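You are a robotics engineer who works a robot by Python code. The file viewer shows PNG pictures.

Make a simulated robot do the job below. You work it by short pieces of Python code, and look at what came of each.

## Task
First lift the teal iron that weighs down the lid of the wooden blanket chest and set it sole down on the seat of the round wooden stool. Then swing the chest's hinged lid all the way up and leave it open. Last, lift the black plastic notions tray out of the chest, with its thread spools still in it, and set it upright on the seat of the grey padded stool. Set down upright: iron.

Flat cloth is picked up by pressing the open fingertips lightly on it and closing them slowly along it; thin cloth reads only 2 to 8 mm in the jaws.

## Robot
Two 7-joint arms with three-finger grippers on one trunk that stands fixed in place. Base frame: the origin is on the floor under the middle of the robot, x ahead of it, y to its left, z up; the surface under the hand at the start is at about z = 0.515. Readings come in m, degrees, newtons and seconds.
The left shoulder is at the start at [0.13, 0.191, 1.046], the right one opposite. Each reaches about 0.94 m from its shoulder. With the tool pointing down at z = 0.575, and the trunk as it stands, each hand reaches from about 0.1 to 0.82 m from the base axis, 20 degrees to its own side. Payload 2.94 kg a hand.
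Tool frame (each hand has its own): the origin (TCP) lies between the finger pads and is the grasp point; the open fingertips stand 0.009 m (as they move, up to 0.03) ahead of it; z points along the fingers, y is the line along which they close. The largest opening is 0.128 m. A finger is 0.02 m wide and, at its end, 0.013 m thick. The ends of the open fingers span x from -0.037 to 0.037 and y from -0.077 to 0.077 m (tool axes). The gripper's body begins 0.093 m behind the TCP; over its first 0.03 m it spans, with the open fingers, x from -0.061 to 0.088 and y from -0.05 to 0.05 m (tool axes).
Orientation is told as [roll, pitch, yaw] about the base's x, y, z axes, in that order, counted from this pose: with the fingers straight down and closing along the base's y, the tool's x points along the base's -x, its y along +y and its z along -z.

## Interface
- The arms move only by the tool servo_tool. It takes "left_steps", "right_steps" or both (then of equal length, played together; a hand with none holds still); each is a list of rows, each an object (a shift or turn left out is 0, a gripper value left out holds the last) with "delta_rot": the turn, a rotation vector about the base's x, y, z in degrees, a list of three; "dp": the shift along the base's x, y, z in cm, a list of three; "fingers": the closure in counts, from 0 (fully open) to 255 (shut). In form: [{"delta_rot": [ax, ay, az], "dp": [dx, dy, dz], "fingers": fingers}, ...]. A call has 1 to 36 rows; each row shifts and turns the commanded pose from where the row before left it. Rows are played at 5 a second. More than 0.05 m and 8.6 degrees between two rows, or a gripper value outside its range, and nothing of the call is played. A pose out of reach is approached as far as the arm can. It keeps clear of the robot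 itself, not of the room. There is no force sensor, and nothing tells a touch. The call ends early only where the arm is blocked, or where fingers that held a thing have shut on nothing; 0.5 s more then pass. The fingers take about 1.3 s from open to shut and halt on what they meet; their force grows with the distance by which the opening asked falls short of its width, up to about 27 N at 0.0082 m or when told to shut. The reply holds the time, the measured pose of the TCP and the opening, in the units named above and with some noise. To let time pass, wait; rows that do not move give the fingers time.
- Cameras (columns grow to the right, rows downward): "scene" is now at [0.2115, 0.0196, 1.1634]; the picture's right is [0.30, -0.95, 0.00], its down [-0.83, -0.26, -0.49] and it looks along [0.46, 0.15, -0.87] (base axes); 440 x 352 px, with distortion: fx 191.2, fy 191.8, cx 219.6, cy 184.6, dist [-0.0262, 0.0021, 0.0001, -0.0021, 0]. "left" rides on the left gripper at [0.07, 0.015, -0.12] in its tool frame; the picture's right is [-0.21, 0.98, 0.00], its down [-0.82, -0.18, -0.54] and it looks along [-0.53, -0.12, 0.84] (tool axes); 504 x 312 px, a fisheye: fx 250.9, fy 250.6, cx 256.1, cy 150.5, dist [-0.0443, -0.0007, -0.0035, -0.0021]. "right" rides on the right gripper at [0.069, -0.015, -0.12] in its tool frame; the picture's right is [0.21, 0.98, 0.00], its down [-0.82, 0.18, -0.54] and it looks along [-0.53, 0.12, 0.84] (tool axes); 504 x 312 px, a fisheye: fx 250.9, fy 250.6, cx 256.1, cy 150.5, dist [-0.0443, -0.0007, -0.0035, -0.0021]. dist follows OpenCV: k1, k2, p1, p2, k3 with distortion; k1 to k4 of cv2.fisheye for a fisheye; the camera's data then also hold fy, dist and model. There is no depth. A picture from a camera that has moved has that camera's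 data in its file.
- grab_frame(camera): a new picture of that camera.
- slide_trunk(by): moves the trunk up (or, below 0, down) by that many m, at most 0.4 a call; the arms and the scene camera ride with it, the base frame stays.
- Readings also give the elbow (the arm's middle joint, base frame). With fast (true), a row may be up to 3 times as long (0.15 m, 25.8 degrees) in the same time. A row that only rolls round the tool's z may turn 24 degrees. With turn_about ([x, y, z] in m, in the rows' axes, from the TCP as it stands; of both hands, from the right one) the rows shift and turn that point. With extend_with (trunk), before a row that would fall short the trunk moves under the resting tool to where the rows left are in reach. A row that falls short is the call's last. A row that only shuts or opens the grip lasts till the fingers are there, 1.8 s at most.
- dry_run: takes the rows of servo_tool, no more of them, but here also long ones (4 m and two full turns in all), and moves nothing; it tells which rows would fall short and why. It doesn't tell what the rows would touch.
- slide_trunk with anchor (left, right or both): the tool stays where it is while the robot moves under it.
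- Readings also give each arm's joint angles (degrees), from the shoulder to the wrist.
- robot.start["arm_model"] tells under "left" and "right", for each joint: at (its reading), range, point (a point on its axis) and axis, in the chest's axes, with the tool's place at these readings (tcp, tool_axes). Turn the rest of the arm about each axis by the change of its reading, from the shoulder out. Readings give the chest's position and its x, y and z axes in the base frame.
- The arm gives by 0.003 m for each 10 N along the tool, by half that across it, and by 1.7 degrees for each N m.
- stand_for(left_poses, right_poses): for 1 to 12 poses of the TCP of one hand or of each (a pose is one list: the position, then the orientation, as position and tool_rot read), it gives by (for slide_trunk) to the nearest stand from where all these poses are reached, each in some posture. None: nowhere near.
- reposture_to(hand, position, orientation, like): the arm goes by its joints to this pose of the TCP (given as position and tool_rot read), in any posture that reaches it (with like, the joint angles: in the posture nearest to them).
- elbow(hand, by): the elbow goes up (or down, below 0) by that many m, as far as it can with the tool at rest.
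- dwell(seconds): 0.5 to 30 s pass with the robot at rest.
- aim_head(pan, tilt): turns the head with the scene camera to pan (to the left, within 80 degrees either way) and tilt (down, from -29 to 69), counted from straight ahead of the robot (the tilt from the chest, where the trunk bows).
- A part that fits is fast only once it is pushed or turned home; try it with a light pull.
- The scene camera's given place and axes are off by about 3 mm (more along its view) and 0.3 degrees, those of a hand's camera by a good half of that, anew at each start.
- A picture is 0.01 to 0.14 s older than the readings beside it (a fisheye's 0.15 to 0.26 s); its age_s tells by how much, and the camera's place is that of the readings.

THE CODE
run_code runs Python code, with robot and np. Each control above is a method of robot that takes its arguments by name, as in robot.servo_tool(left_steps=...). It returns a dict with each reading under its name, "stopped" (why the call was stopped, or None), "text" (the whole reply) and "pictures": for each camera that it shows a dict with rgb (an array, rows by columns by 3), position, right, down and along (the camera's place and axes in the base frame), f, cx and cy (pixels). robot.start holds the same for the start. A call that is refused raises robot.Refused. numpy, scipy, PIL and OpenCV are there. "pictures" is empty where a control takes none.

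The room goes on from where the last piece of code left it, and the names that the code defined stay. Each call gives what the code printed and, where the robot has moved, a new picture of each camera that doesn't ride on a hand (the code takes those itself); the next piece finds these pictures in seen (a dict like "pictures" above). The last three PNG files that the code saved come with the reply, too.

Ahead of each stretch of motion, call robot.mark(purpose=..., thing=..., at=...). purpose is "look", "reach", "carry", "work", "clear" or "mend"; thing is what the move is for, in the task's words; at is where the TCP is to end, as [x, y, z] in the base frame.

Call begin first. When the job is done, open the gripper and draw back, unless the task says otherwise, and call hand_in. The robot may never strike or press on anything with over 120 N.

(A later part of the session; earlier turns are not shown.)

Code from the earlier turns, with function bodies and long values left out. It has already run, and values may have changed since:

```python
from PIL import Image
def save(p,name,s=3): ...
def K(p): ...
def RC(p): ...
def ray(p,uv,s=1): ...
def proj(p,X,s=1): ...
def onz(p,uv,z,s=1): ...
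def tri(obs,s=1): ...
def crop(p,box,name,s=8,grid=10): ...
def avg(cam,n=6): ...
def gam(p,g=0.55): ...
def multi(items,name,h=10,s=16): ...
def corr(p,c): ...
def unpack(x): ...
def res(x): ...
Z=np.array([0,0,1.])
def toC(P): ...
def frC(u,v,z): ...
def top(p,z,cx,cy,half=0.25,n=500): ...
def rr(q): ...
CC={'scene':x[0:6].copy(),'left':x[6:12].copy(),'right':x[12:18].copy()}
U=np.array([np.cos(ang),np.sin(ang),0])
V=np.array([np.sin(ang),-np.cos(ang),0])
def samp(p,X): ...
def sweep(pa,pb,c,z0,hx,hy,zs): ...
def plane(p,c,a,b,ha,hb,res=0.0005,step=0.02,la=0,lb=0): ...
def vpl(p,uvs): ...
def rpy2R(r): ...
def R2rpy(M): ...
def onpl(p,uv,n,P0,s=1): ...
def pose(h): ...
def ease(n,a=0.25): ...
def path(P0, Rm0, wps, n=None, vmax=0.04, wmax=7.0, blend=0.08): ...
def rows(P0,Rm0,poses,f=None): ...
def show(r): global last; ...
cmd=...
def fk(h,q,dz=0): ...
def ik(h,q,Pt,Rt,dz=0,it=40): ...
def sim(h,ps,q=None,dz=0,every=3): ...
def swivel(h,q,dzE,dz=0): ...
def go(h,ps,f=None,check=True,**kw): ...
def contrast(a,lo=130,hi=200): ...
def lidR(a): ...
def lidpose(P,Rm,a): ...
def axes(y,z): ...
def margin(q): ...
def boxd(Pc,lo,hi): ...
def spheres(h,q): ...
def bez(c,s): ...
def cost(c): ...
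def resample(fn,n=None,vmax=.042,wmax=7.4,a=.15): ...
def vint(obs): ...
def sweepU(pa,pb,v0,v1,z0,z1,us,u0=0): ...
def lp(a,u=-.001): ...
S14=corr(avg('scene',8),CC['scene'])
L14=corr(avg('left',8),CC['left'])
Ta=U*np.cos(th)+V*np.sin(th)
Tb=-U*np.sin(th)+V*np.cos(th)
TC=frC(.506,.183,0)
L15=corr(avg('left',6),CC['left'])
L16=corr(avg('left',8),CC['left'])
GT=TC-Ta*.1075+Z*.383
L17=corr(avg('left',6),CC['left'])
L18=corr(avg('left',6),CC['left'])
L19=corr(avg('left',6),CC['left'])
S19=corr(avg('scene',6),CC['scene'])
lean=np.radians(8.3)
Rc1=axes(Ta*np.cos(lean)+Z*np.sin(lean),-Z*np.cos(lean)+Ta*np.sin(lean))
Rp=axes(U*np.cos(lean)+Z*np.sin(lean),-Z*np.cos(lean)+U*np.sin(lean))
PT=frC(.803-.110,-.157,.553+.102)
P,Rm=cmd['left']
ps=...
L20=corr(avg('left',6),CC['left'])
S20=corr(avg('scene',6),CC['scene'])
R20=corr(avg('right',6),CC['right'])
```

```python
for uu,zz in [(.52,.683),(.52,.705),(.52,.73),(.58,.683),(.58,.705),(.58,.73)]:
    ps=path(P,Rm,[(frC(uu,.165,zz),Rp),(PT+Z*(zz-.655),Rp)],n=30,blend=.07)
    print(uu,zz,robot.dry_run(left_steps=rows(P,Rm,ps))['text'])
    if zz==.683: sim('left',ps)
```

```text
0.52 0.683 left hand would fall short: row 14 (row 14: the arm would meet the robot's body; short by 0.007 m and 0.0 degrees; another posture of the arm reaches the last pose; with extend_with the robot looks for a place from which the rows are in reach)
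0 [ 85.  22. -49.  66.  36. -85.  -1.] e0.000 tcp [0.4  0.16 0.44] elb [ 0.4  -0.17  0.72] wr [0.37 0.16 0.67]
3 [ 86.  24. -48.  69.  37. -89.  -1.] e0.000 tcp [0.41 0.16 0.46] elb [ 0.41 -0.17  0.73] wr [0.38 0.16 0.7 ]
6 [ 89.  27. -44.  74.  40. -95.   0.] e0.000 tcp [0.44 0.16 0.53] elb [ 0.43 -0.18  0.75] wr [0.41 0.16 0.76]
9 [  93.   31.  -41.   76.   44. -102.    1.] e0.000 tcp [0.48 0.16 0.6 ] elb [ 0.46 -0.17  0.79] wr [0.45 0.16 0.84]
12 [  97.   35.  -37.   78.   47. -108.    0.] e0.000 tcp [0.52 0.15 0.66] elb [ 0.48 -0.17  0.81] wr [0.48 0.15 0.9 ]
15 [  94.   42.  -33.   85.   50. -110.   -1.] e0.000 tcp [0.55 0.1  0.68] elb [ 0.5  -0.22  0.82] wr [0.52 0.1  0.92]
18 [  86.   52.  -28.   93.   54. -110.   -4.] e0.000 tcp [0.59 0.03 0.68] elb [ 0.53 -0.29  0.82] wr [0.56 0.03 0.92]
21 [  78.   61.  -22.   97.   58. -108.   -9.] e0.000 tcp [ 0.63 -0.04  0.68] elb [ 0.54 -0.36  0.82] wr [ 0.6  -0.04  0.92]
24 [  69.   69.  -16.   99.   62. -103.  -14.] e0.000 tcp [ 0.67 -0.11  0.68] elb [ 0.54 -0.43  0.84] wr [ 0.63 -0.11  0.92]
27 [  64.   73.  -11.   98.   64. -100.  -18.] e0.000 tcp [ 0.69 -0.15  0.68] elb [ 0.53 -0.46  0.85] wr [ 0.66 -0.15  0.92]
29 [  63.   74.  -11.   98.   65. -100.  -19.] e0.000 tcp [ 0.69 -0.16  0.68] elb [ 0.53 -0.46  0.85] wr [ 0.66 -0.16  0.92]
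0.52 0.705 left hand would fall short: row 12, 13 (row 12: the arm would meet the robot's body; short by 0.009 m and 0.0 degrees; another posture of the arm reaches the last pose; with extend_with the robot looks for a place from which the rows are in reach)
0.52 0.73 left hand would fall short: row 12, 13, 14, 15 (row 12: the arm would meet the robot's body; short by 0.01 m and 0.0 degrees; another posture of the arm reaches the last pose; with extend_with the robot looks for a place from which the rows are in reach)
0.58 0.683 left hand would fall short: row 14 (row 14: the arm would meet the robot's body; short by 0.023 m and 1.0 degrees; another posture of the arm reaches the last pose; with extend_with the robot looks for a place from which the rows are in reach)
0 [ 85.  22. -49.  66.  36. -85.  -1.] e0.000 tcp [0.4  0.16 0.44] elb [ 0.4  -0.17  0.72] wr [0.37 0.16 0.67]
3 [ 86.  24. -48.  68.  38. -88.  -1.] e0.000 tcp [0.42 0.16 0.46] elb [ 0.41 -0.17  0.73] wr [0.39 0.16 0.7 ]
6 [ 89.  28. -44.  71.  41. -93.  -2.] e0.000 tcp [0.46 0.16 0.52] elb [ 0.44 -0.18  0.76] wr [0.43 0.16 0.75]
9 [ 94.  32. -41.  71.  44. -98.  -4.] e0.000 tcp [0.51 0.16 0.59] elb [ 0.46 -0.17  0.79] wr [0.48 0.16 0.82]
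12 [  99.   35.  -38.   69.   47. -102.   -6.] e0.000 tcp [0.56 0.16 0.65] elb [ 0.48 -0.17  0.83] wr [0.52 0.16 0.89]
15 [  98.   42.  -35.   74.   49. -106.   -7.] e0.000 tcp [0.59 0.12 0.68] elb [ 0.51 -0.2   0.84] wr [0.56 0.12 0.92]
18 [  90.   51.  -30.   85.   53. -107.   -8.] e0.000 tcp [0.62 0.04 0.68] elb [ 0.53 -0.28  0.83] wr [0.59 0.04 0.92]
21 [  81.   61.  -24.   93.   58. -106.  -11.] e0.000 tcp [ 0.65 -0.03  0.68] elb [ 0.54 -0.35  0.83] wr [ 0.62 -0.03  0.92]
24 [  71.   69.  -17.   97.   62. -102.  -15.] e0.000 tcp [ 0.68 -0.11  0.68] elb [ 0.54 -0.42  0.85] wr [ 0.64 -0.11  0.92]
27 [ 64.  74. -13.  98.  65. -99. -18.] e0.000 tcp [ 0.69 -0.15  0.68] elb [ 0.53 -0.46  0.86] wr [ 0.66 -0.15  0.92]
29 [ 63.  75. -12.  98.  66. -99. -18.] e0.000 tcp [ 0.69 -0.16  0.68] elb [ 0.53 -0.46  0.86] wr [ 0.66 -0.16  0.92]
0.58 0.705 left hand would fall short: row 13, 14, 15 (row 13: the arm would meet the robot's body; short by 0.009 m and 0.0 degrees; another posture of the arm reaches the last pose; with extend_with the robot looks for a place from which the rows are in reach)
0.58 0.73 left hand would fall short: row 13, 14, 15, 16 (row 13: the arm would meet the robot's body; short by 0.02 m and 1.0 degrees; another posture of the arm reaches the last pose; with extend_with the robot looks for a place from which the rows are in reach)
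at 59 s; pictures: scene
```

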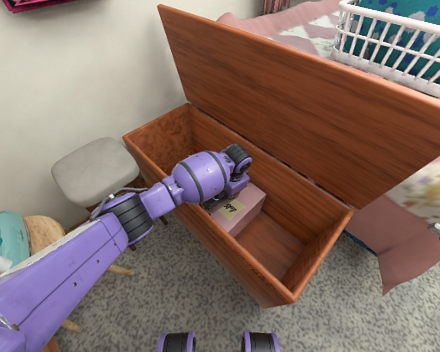

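```python
robot.mark(purpose='carry',thing='black plastic notions tray',at=PT.tolist())
show(robot.slide_trunk(by=0.13))
for h in ('left','right'): cmd[h]=pose(h)
P,Rm=cmd['left']
for uu,zz in [(.44,.70),(.44,.73)]:
    ps=path(P,Rm,[(frC(uu,.155,zz),Rc1),(PT+Z*(zz-.655)-U*.02+V*.02,Rp),(PT+Z*.028,Rp)],vmax=.026,blend=.07)
    print(uu,zz,len(ps),robot.dry_run(left_steps=rows(P,Rm,ps))['text'])
    if zz==.70: sim('left',ps); psC=ps
L20=corr(avg('left',3),CC['left']); save(gam(L20,.8),'a.png',2)
```

```text
t: 61.4
left_position: [0.6557, -0.0354, 0.5613]
left_tool_rot: [7.1, 0.1, -54.4]
left_width: 0.013
left_joint angles: [77.9, 12.3, -37.0, 55.8, 26.0, -84.7, -11.1]
left_elbow: [0.3758, 0.161, 0.848]
right_position: [0.3993, -0.4847, 0.8889]
right_tool_rot: [-89.9, -75.2, 134.9]
right_width: 0.0576
right_joint angles: [10.4, 115.5, -59.7, 95.3, 60.4, 94.6, 1.5]
right_elbow: [0.176, -0.537, 1.205]
trunk travel left (down, up): [-0.313, 0.234]
chest position: [0.0709, 0.0002, 1.1091]
chest axes: [[0.8297, -0.0001, -0.5583], [0.0, 1.0, -0.0002], [0.5583, 0.0001, 0.8297]]
head pan, tilt: [0.0, 54.9]
0.44 0.7 28 every row is in reach
0 [ 78.  12. -37.  56.  26. -85. -11.] e0.000 tcp [0.4  0.16 0.56] elb [ 0.34 -0.17  0.85] wr [0.37 0.16 0.8 ]
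3 [ 78.  14. -36.  61.  27. -89. -11.] e0.000 tcp [0.41 0.16 0.59] elb [ 0.35 -0.18  0.85] wr [0.38 0.16 0.83]
6 [ 80.  18. -34.  69.  29. -97. -11.] e0.000 tcp [0.43 0.16 0.65] elb [ 0.38 -0.18  0.86] wr [0.4  0.15 0.89]
9 [  79.   24.  -31.   77.   31. -103.  -11.] e0.000 tcp [0.46 0.13 0.69] elb [ 0.4  -0.21  0.87] wr [0.43 0.12 0.93]
12 [  74.   31.  -27.   84.   34. -105.  -13.] e0.000 tcp [0.51 0.07 0.7 ] elb [ 0.43 -0.26  0.86] wr [0.47 0.07 0.94]
15 [  69.   38.  -22.   88.   37. -104.  -16.] e0.000 tcp [0.55 0.01 0.7 ] elb [ 0.45 -0.31  0.86] wr [0.52 0.01 0.94]
18 [  64.   44.  -18.   90.   40. -102.  -19.] e0.000 tcp [ 0.6  -0.05  0.7 ] elb [ 0.46 -0.36  0.87] wr [ 0.57 -0.05  0.94]
21 [  59.   50.  -13.   89.   43. -100.  -24.] e0.000 tcp [ 0.65 -0.11  0.7 ] elb [ 0.47 -0.41  0.88] wr [ 0.61 -0.11  0.94]
24 [ 56.  53. -10.  85.  45. -96. -28.] e0.000 tcp [ 0.68 -0.15  0.69] elb [ 0.47 -0.43  0.89] wr [ 0.65 -0.15  0.93]
27 [ 55.  54.  -9.  84.  45. -94. -30.] e0.000 tcp [ 0.69 -0.16  0.68] elb [ 0.47 -0.44  0.89] wr [ 0.66 -0.16  0.92]
0.44 0.73 30 every row is in reach
at 61 s; pictures: scene, a.png
```

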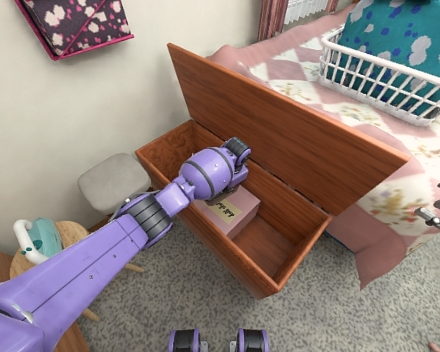

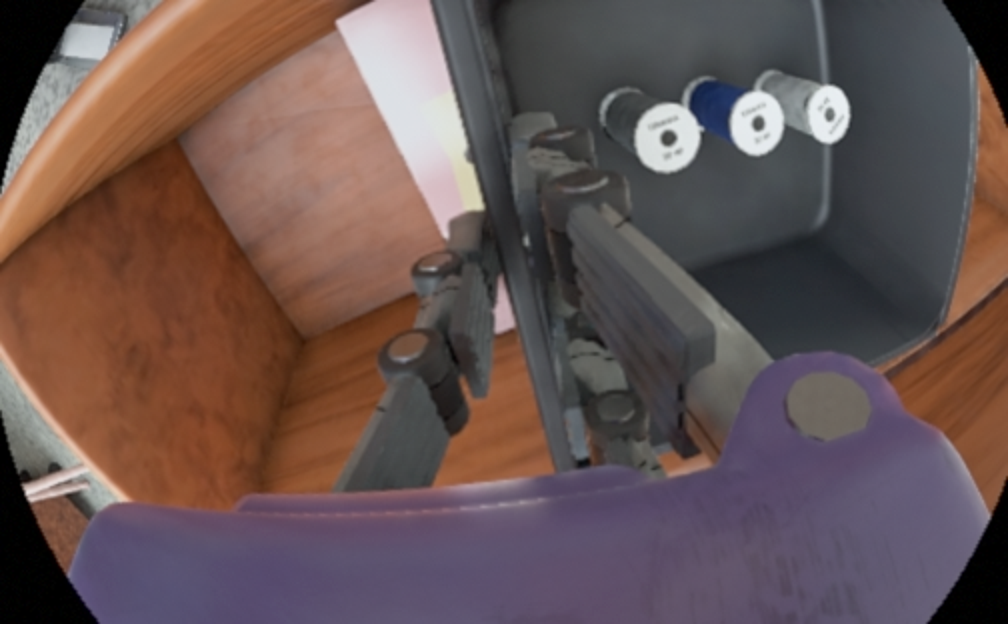

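```python
robot.mark(purpose='carry',thing='black plastic notions tray',at=PT.tolist())
go('left',psC)
L21=corr(avg('left',6),CC['left']); save(gam(L21,.8),'a.png',3)
S21=corr(avg('scene',6),CC['scene']); crop(gam(S21,.7),(30,100,180,240),'b.png',7,10)
R21=corr(avg('right',8),CC['right']); crop(R21,(320,0,460,100),'c.png',9,10)
```

```text
t: 67.5
left_position: [0.6379, 0.3994, 0.6847]
left_tool_rot: [8.4, 0.0, -45.1]
left_width: 0.013
left_joint angles: [55.5, 53.5, -9.0, 83.5, 44.8, -94.4, -30.5]
left_elbow: [0.2831, 0.4402, 0.891]
right_position: [0.3993, -0.4846, 0.8891]
right_tool_rot: [-90.0, -75.2, 135.0]
right_width: 0.0576
right_joint angles: [10.5, 115.5, -59.7, 95.3, 60.3, 94.6, 1.5]
right_elbow: [0.176, -0.537, 1.205]
left joints allow a turn about the tool's z of: [150.0, -270.0]
trunk travel left (down, up): [-0.313, 0.234]
chest position: [0.0706, 0.0002, 1.1091]
chest axes: [[0.8298, -0.0001, -0.558], [0.0, 1.0, -0.0001], [0.558, 0.0001, 0.8298]]
head pan, tilt: [0.0, 54.9]
cmd [ 0.693 -0.157  0.683] meas [ 0.6945 -0.1558  0.6847]
at 68 s; pictures: scene, a.png, b.png, c.png
```

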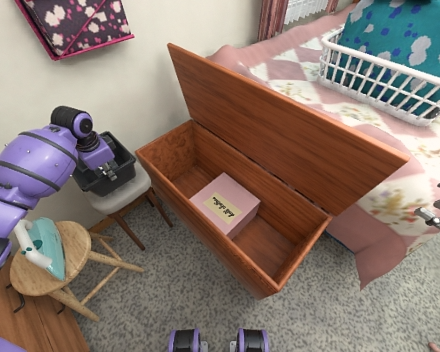

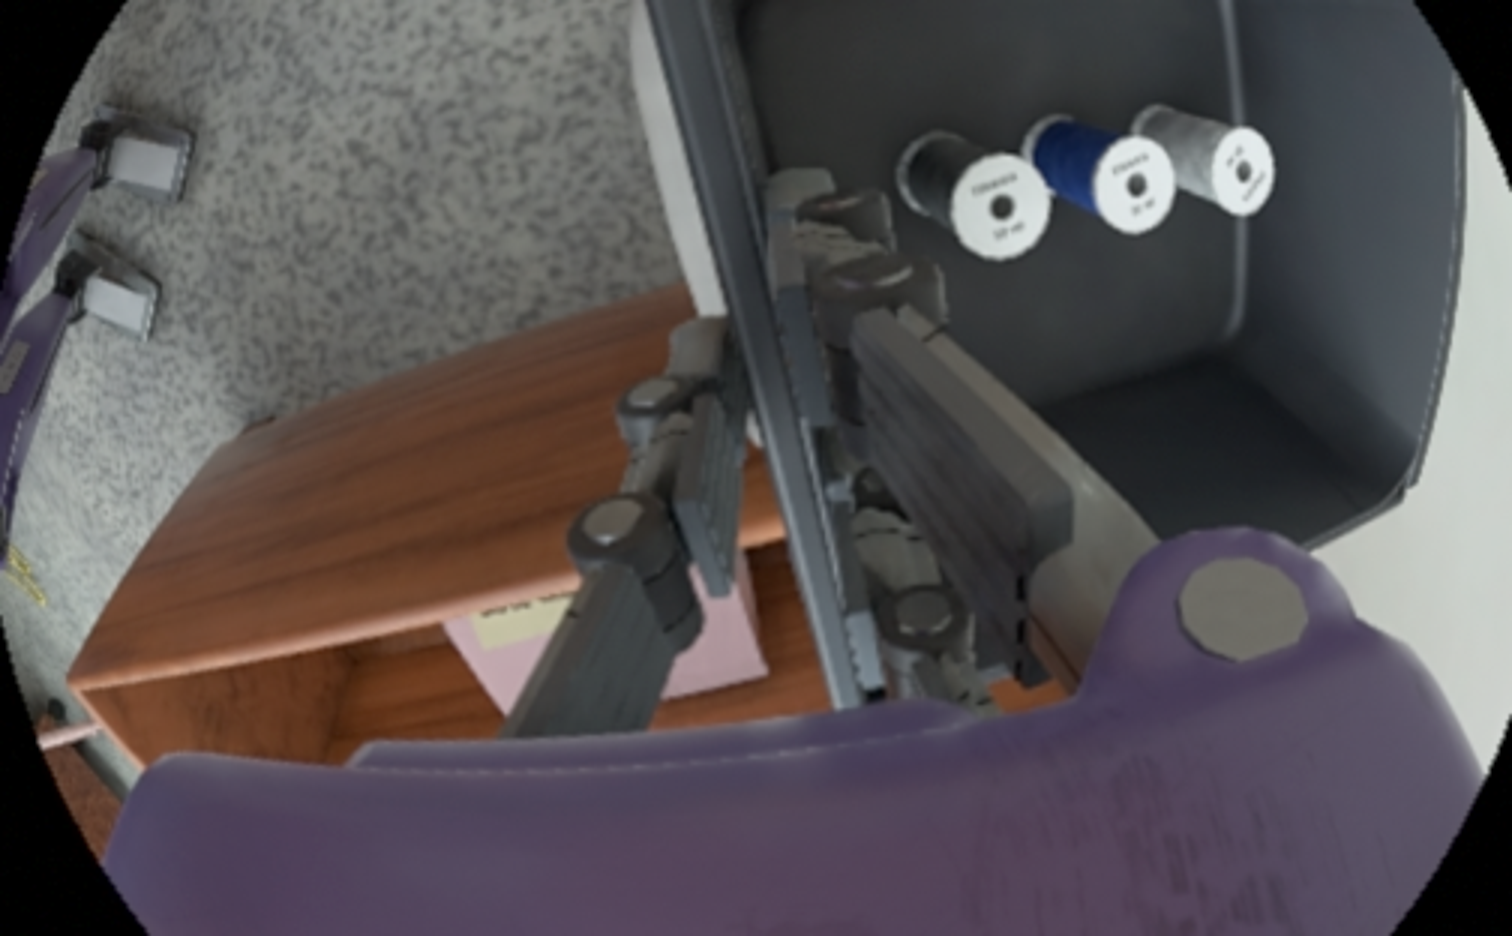

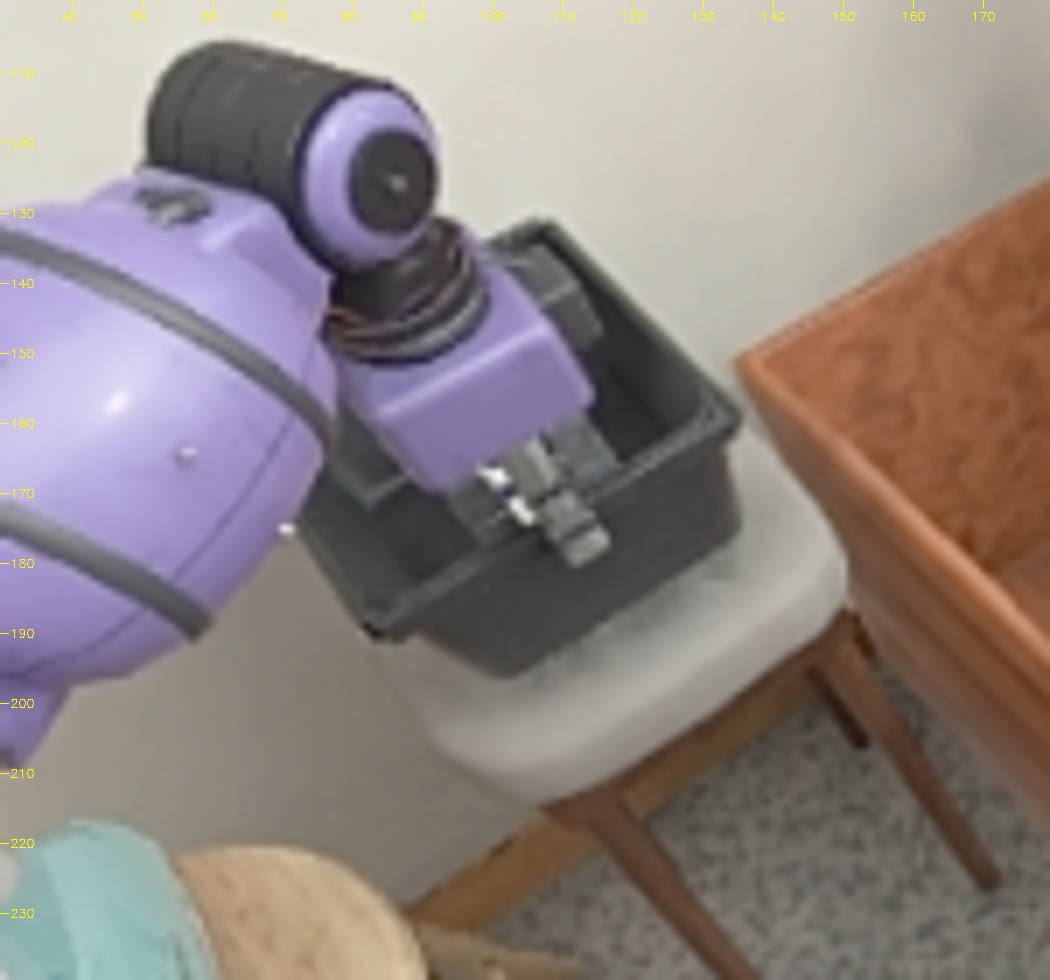

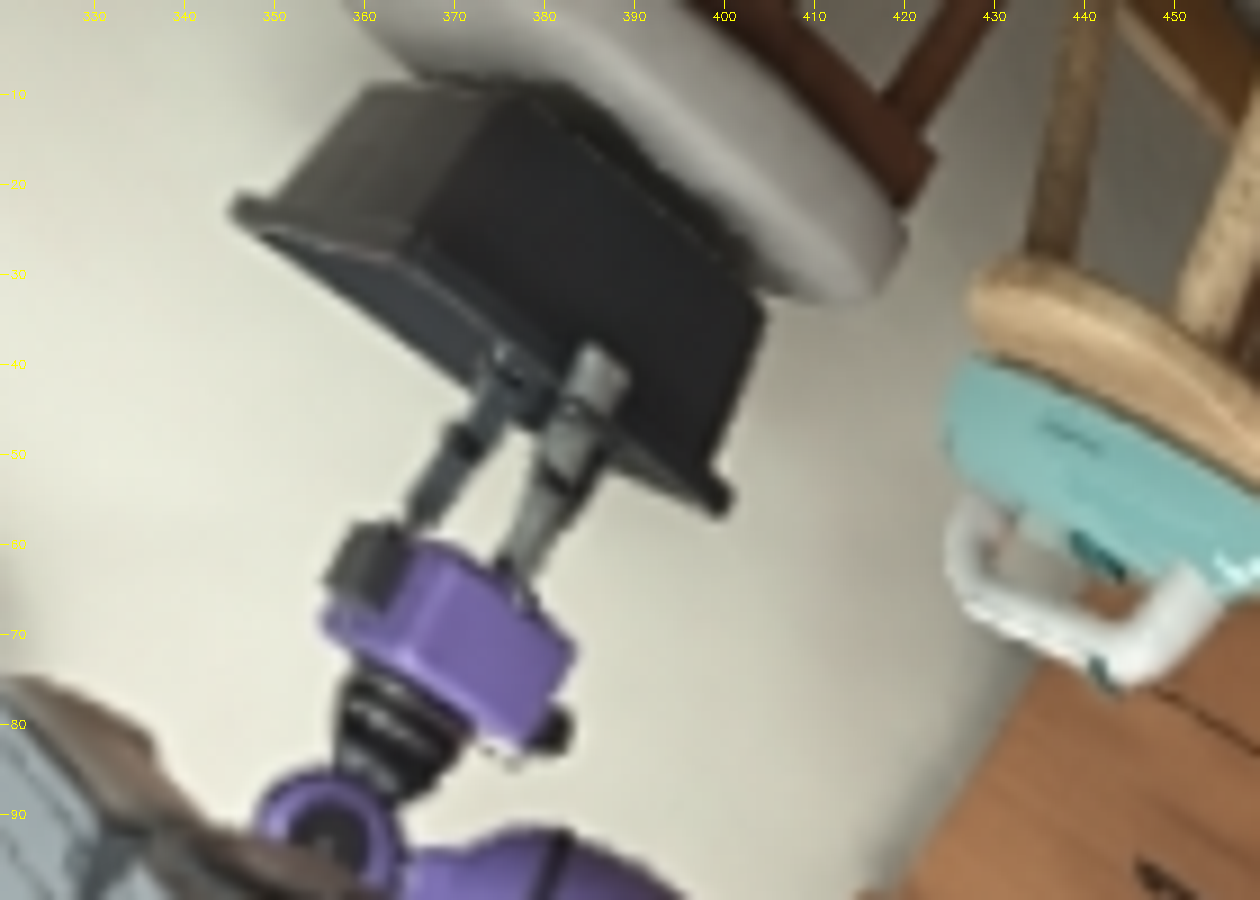

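```python
t=tri([(L15,(760,510)),(L16,(776,579)),(L19,(772,641)),(L14,(64.8*3+1,21.8*3+1)),(S14,(262.7*3+1,197.6*3+1)),(S19,(265.8*3+1,194*3+1))],3); print(toC(t[0]),t[1])
for o in ([(L14,(115.5*3+1,49.4*3+1)),(L15,(958,113)),(L16,(1020,133)),(L17,(1141,192))],[(L14,(118*3+1,64.4*3+1)),(L15,(1036,102)),(L16,(1109,122)),(L17,(1250,179))],[(L14,(125.3*3+1,60*3+1)),(L17,(1167,143)),(L16,(1056,106))]):
    t=tri(o,3); print(toC(t[0]),t[1])
crop(S21,(180,160,270,245),'a.png',12,5)
Image.fromarray(np.hstack([plane(p,frC(.5,.2,.283),V,U,.2,.22,la=.2,lb=.5,res=.001,step=.05) for p in (S21,L21,L15,L14)])).save('b.png')
```

```text
[0.3306 0.3811 0.2705] [0.0024, 0.003, 0.0033, 0.0055, 0.003, 0.0038]
[0.5137 0.1695 0.3361] [0.0007, 0.0003, 0.001, 0.0016]
[0.557  0.1775 0.3345] [0.0014, 0.0006, 0.0013, 0.002]
[0.5552 0.1748 0.2925] [0.0016, 0.0022, 0.0008]
at 68 s; pictures: a.png, b.png
```

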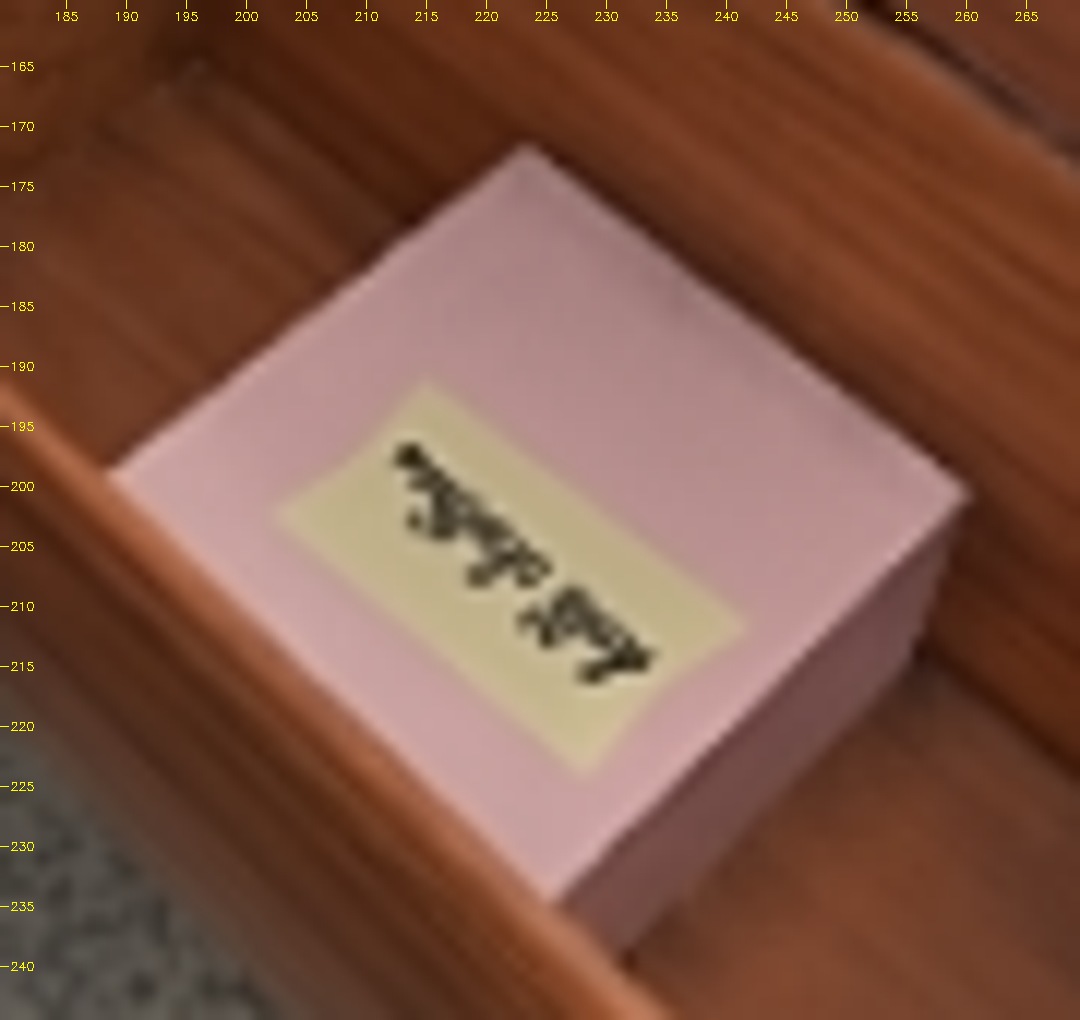

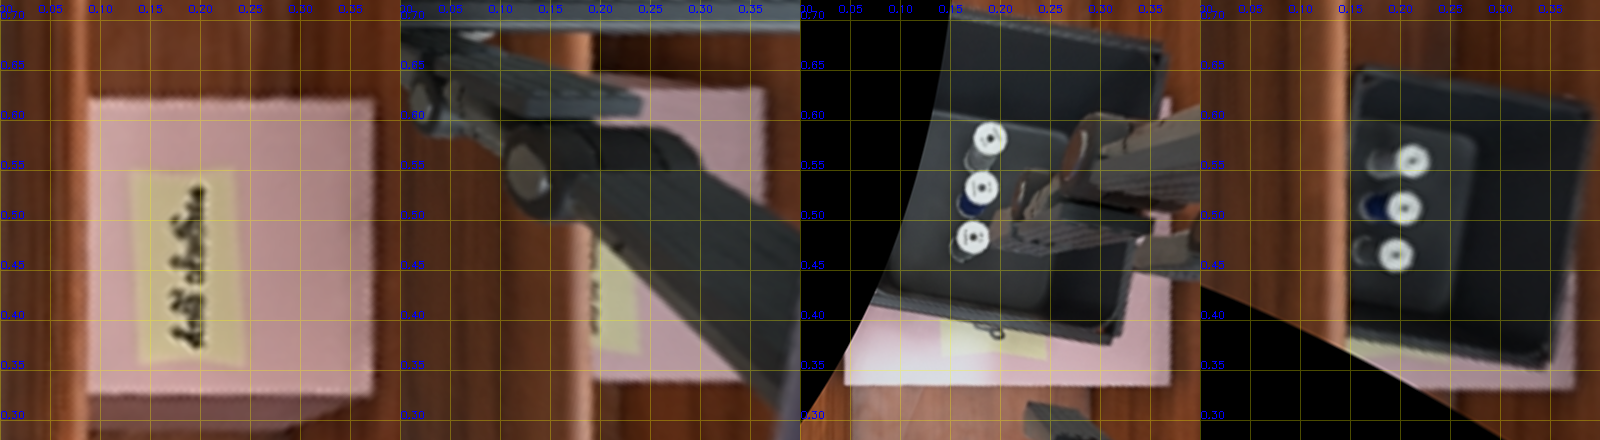

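```python
PT=frC(.693,-.156,.649)
robot.mark(purpose='carry',thing='black plastic notions tray',at=PT.tolist())
go('left',path(*cmd['left'],[(PT,Rp)],n=7))
L22=corr(avg('left',6),CC['left']); save(gam(L22,.8),'a.png',3)
S22=corr(avg('scene',6),CC['scene']); crop(gam(S22,.7),(30,100,180,240),'b.png',7,10)
R22=corr(avg('right',8),CC['right']); crop(R22,(320,0,460,100),'c.png',9,10)
```

```text
t: 69.1
left_position: [0.6401, 0.3966, 0.6637]
left_tool_rot: [9.6, 0.0, -44.8]
left_width: 0.013
left_joint angles: [55.1, 52.0, -10.4, 81.6, 42.5, -91.3, -30.3]
left_elbow: [0.281, 0.4331, 0.8821]
right_position: [0.3969, -0.4851, 0.8902]
right_tool_rot: [-90.6, -75.2, 135.4]
right_width: 0.0576
right_joint angles: [10.5, 115.4, -59.6, 95.3, 60.3, 94.6, 1.5]
right_elbow: [0.176, -0.537, 1.205]
left joints allow a turn about the tool's z of: [150.0, -270.0]
trunk travel left (down, up): [-0.313, 0.234]
chest position: [0.0691, -0.0023, 1.1103]
chest axes: [[0.831, 0.0006, -0.5563], [0.0, 1.0, 0.0011], [0.5563, -0.0009, 0.831]]
head pan, tilt: [0.0, 54.9]
cmd [ 0.693 -0.156  0.649] meas [ 0.6941 -0.1522  0.6637]
at 69 s; pictures: scene, a.png, b.png, c.png
```

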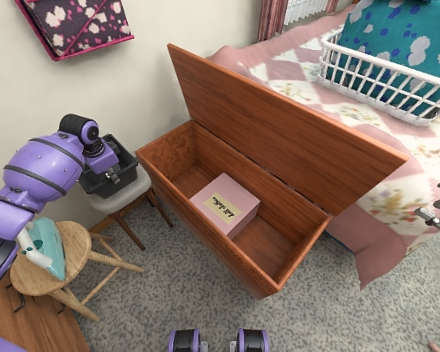

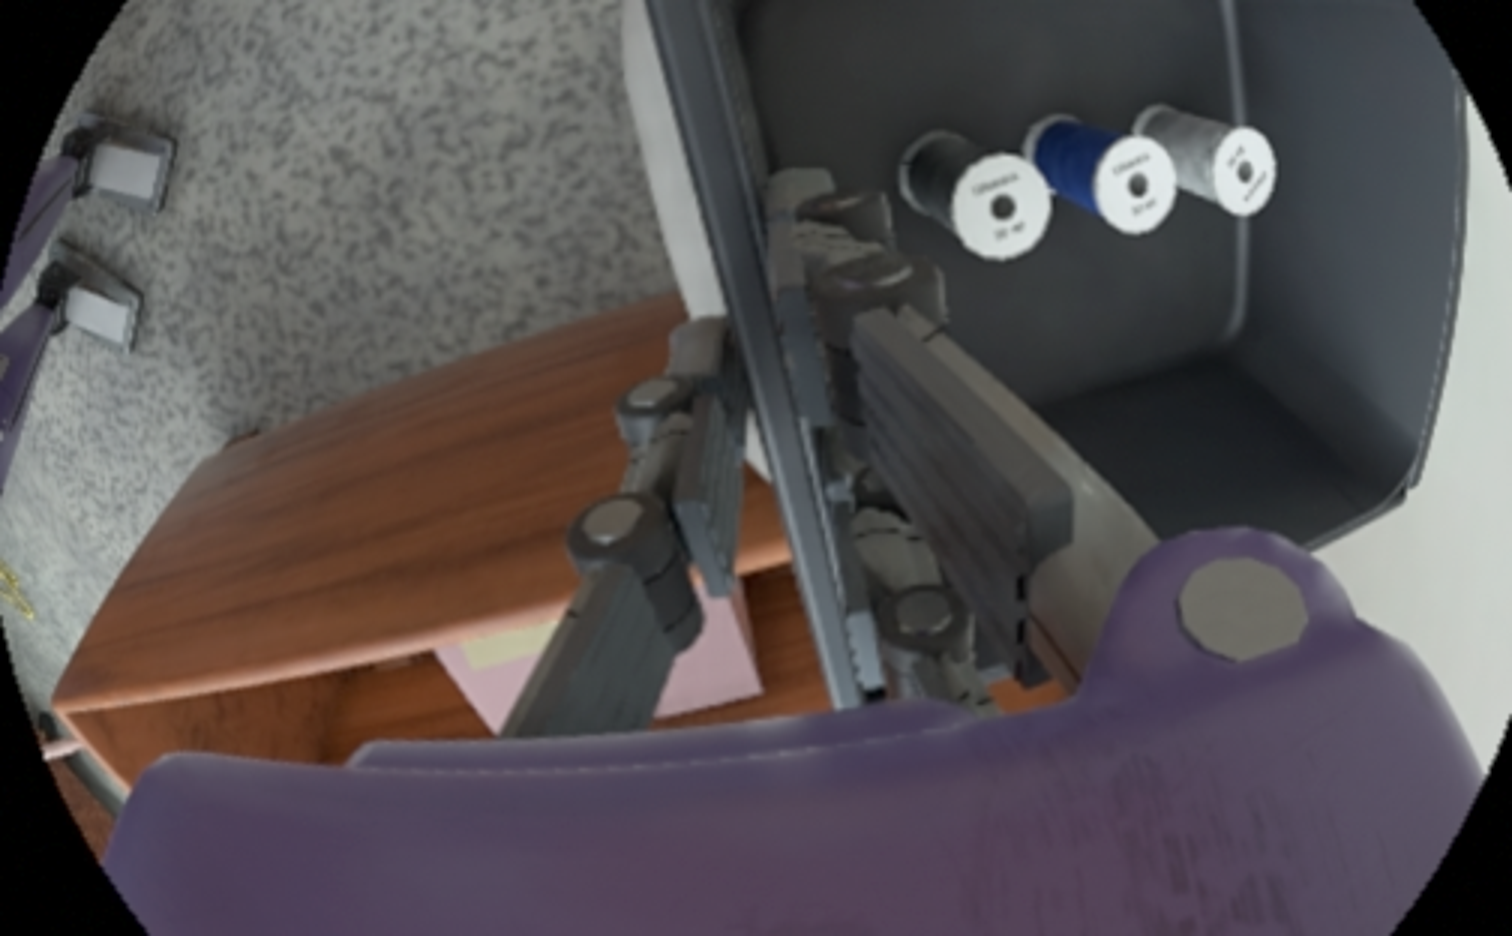

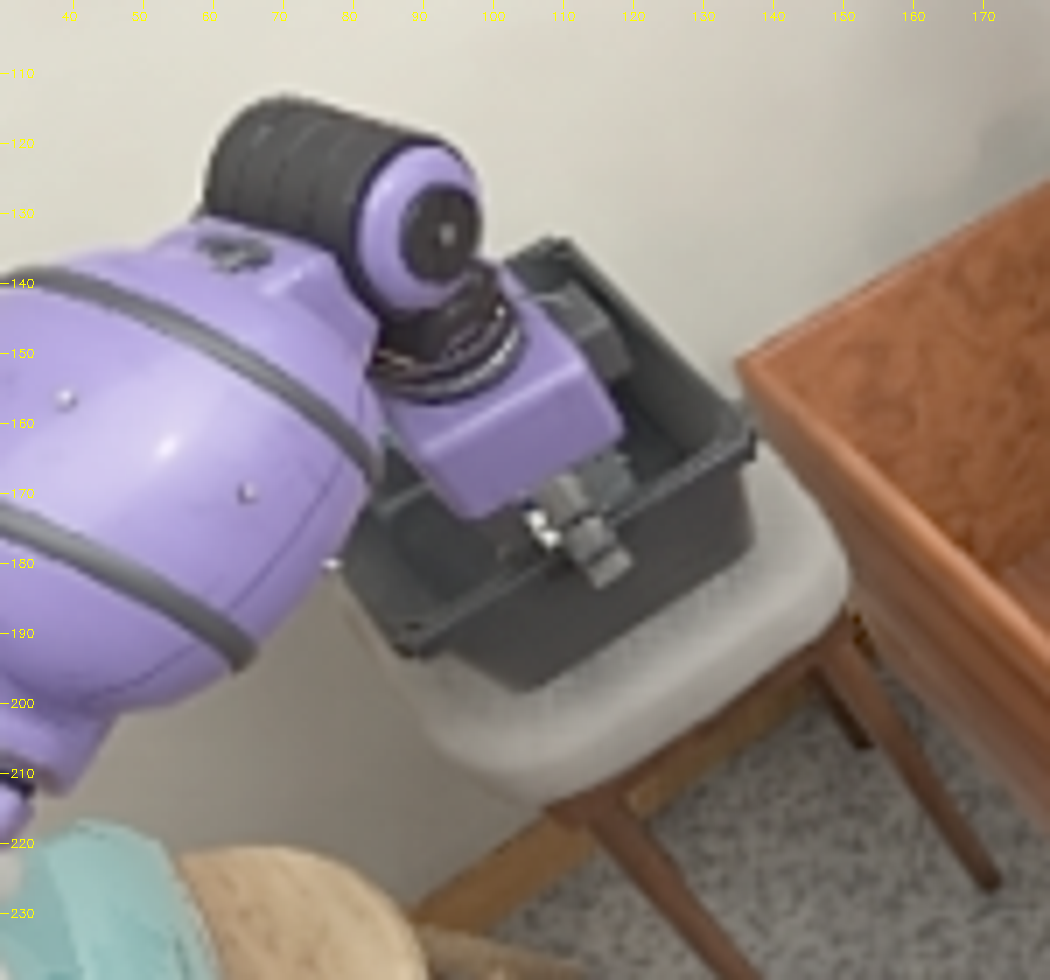

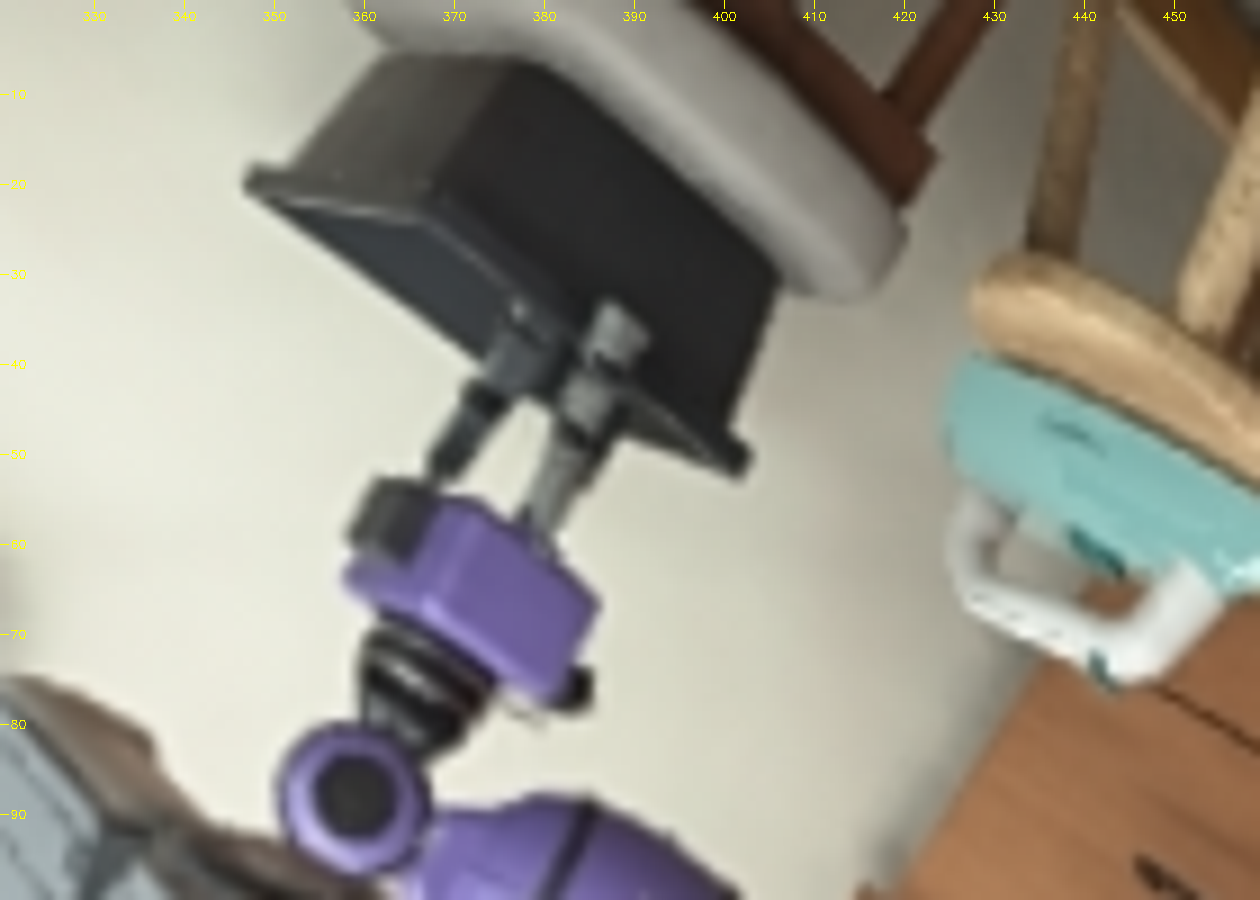

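```python
END=frC(.60,-.16,.82)
robot.mark(purpose='clear',thing='black plastic notions tray',at=END.tolist())
P,Rm=cmd['left']; P1=P+Z*.012
ps=[(P+Z*.007,Rm),(P1,Rm),(P1,Rm),(P1,Rm),(P1,Rm)]; f=[255,255,222,205,165]
p2=path(P1,Rm,[(P1-Rm[:,2]*.08,Rm),(END,Rm)],n=9,blend=.03); ps+=p2; f+=[165,165,165,160,130,95,60,25,0]
rl=rows(P,Rm,ps,f); rr_=[{'fingers':int(a)} for a in [140]*8+[120,95,70,45,20,0]]
d=robot.dry_run(left_steps=rl,right_steps=rr_)['text']; print(d)
if 'every row' in d: show(robot.servo_tool(left_steps=rl,right_steps=rr_))
L23=corr(avg('left',6),CC['left']); save(gam(L23,.8),'a.png',3)
S23=corr(avg('scene',6),CC['scene']); save(gam(S23,.8),'b.png',3)
R23=corr(avg('right',8),CC['right']); save(R23,'c.png',3)
```

```text
every row is in reach
t: 73.3
left_position: [0.57, 0.3351, 0.8217]
left_tool_rot: [8.4, -0.2, -44.9]
left_width: 0.1281
left_joint angles: [59.3, 74.0, -18.1, 110.1, 68.2, -100.4, -5.4]
left_elbow: [0.2761, 0.5032, 1.0026]
right_position: [0.3998, -0.4847, 0.8913]
right_tool_rot: [-90.6, -75.2, 135.4]
right_width: 0.1279
right_joint angles: [10.5, 115.4, -59.6, 95.2, 60.3, 94.6, 1.6]
right_elbow: [0.1708, -0.5372, 1.2015]
left joints allow a turn about the tool's z of: [170.0, -180.0]
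right joints allow a turn about the tool's z of: [170.0, -170.0]
trunk travel left (down, up): [-0.313, 0.234]
chest position: [0.0711, 0.0004, 1.1095]
chest axes: [[0.83, 0.0, -0.5578], [0.0, 1.0, 0.0], [0.5578, 0.0, 0.83]]
head pan, tilt: [0.0, 54.9]
at 73 s; pictures: scene, a.png, b.png, c.png
```

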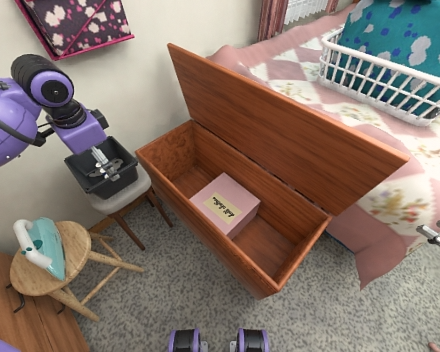

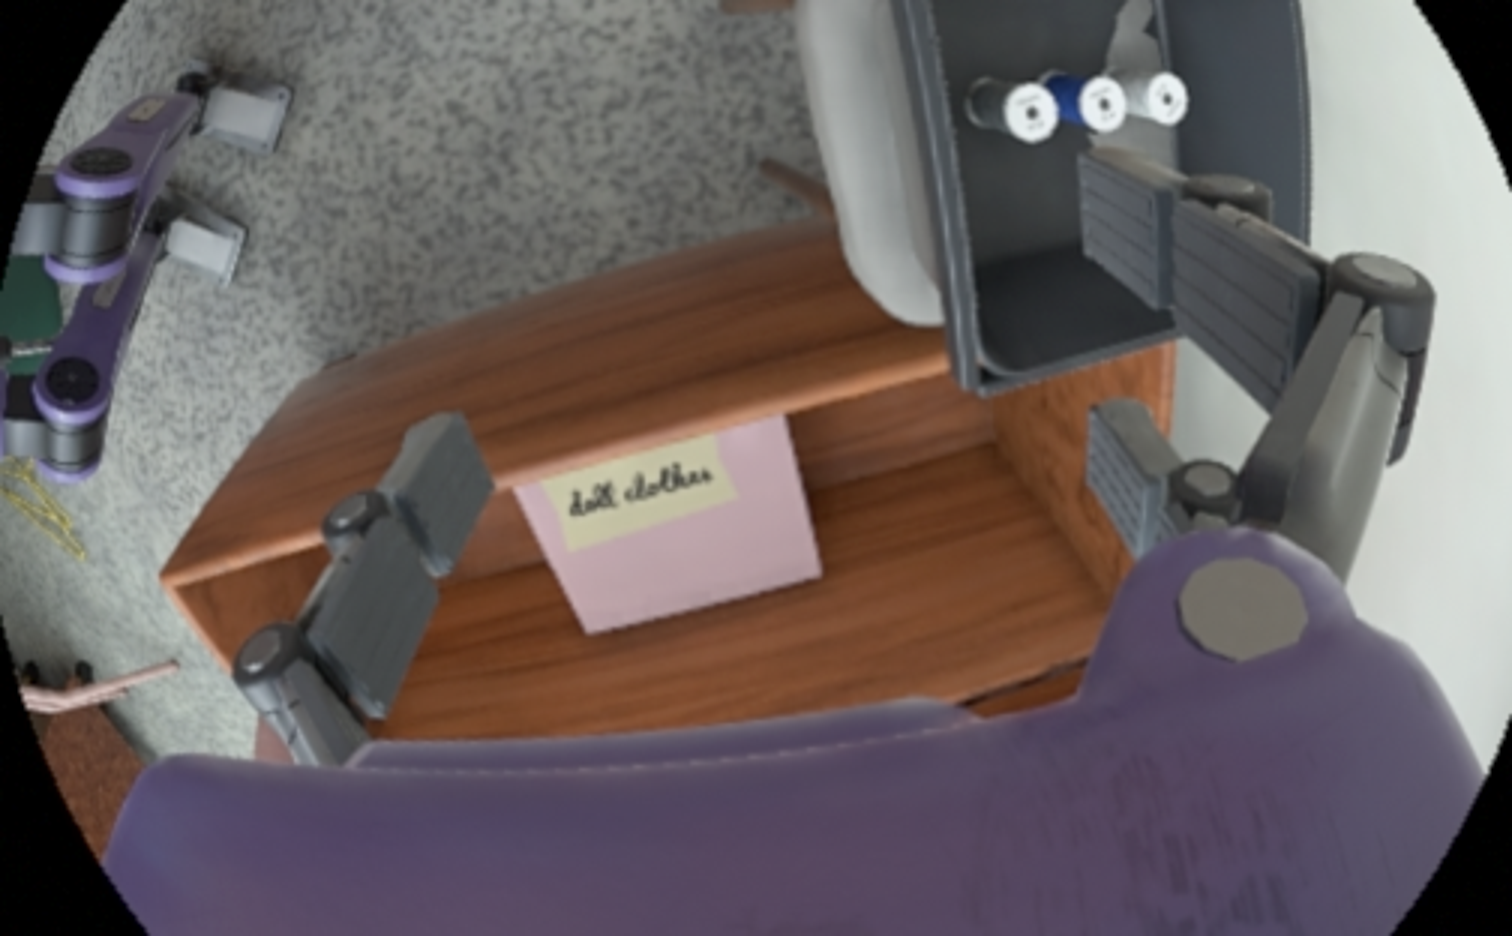

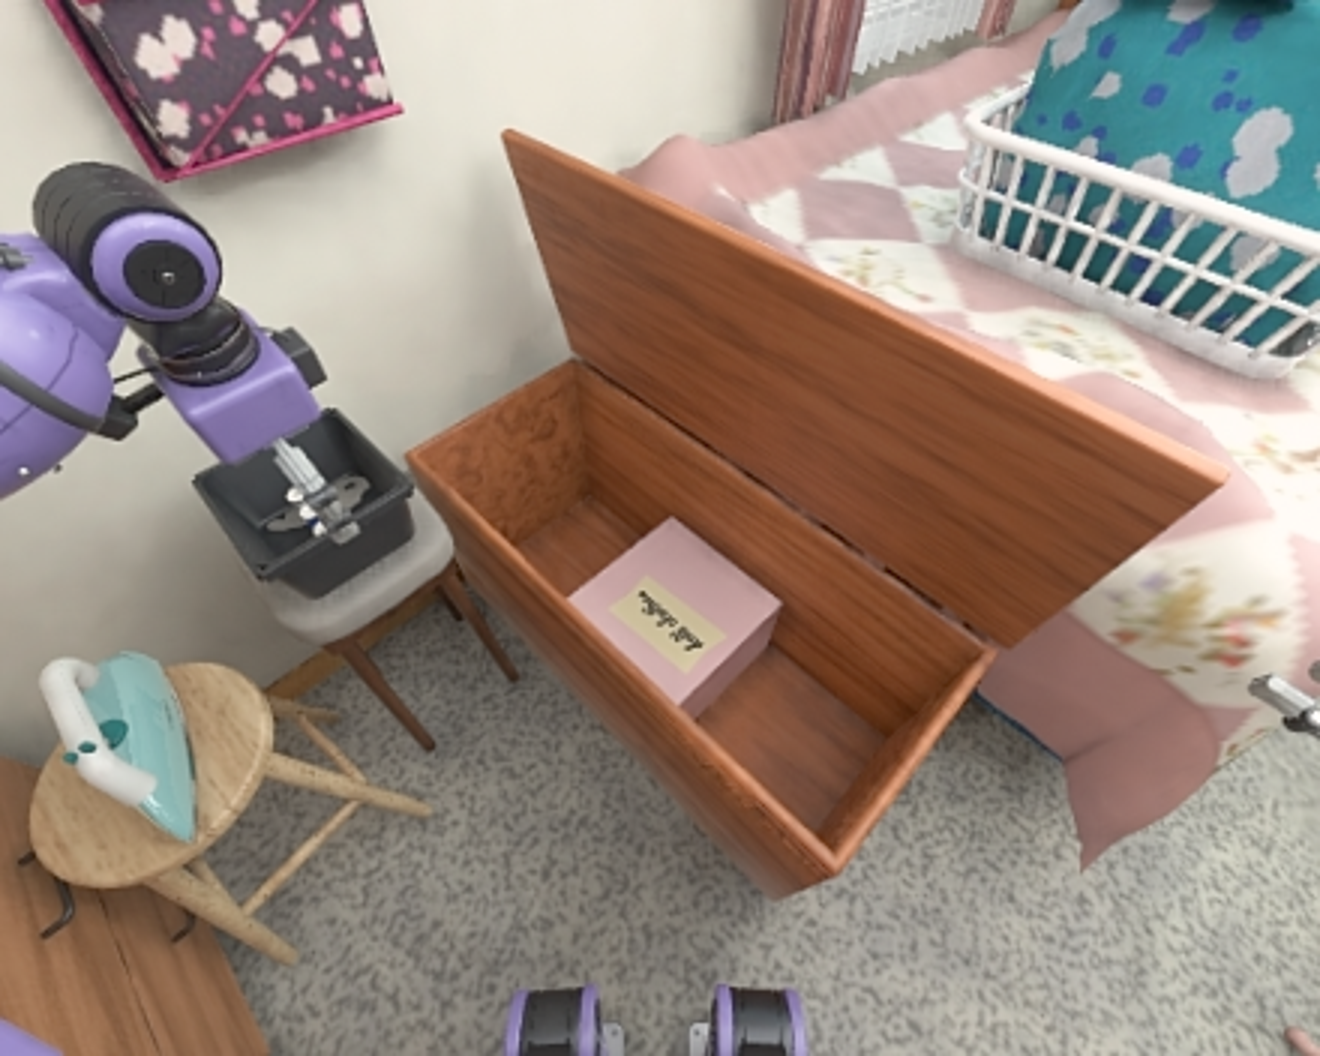

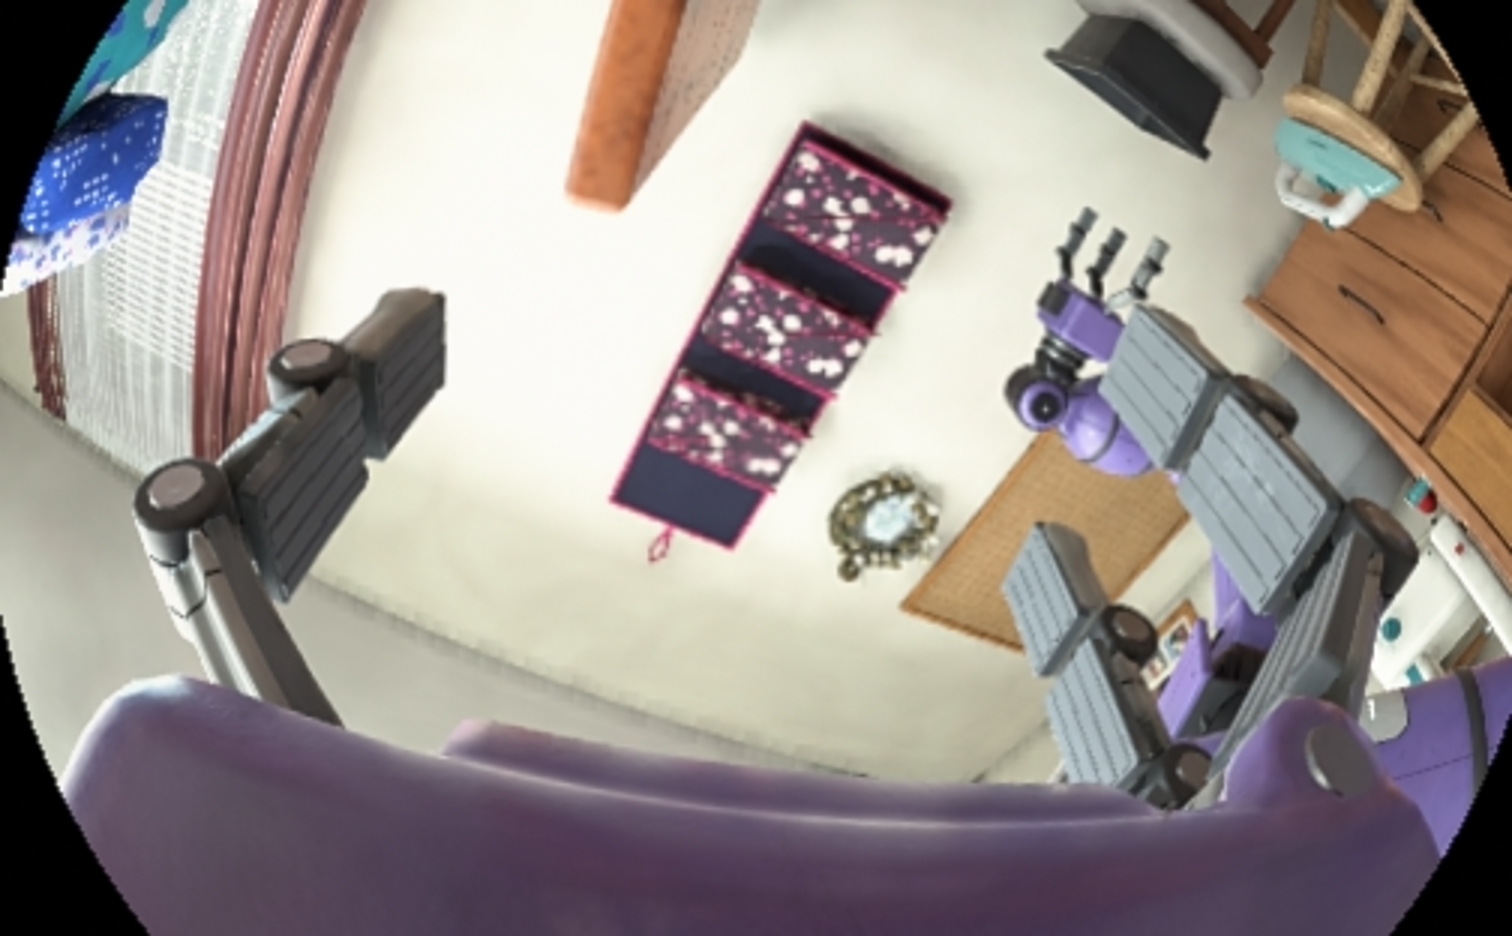

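```python
crop(R23,(320,0,460,100),'a.png',9,10)
crop(gam(S23,.7),(50,120,170,230),'b.png',9,10)
print('lid top',toC(onpl(S23,(501,133),U,frC(.956,0,0),3)))
Image.fromarray(np.hstack([plane(gam(L23,.7),frC(.8,-.155,.664),V,U,.15,.17,la=-.155,lb=.8,res=.0006,step=.05),plane(gam(L22,.7),frC(.8,-.155,.664),V,U,.15,.17,la=-.155,lb=.8,res=.0006,step=.05)])).save('c.png')
```

```text
lid top [0.956  0.3465 0.898 ]
at 73 s; pictures: a.png, b.png, c.png
```

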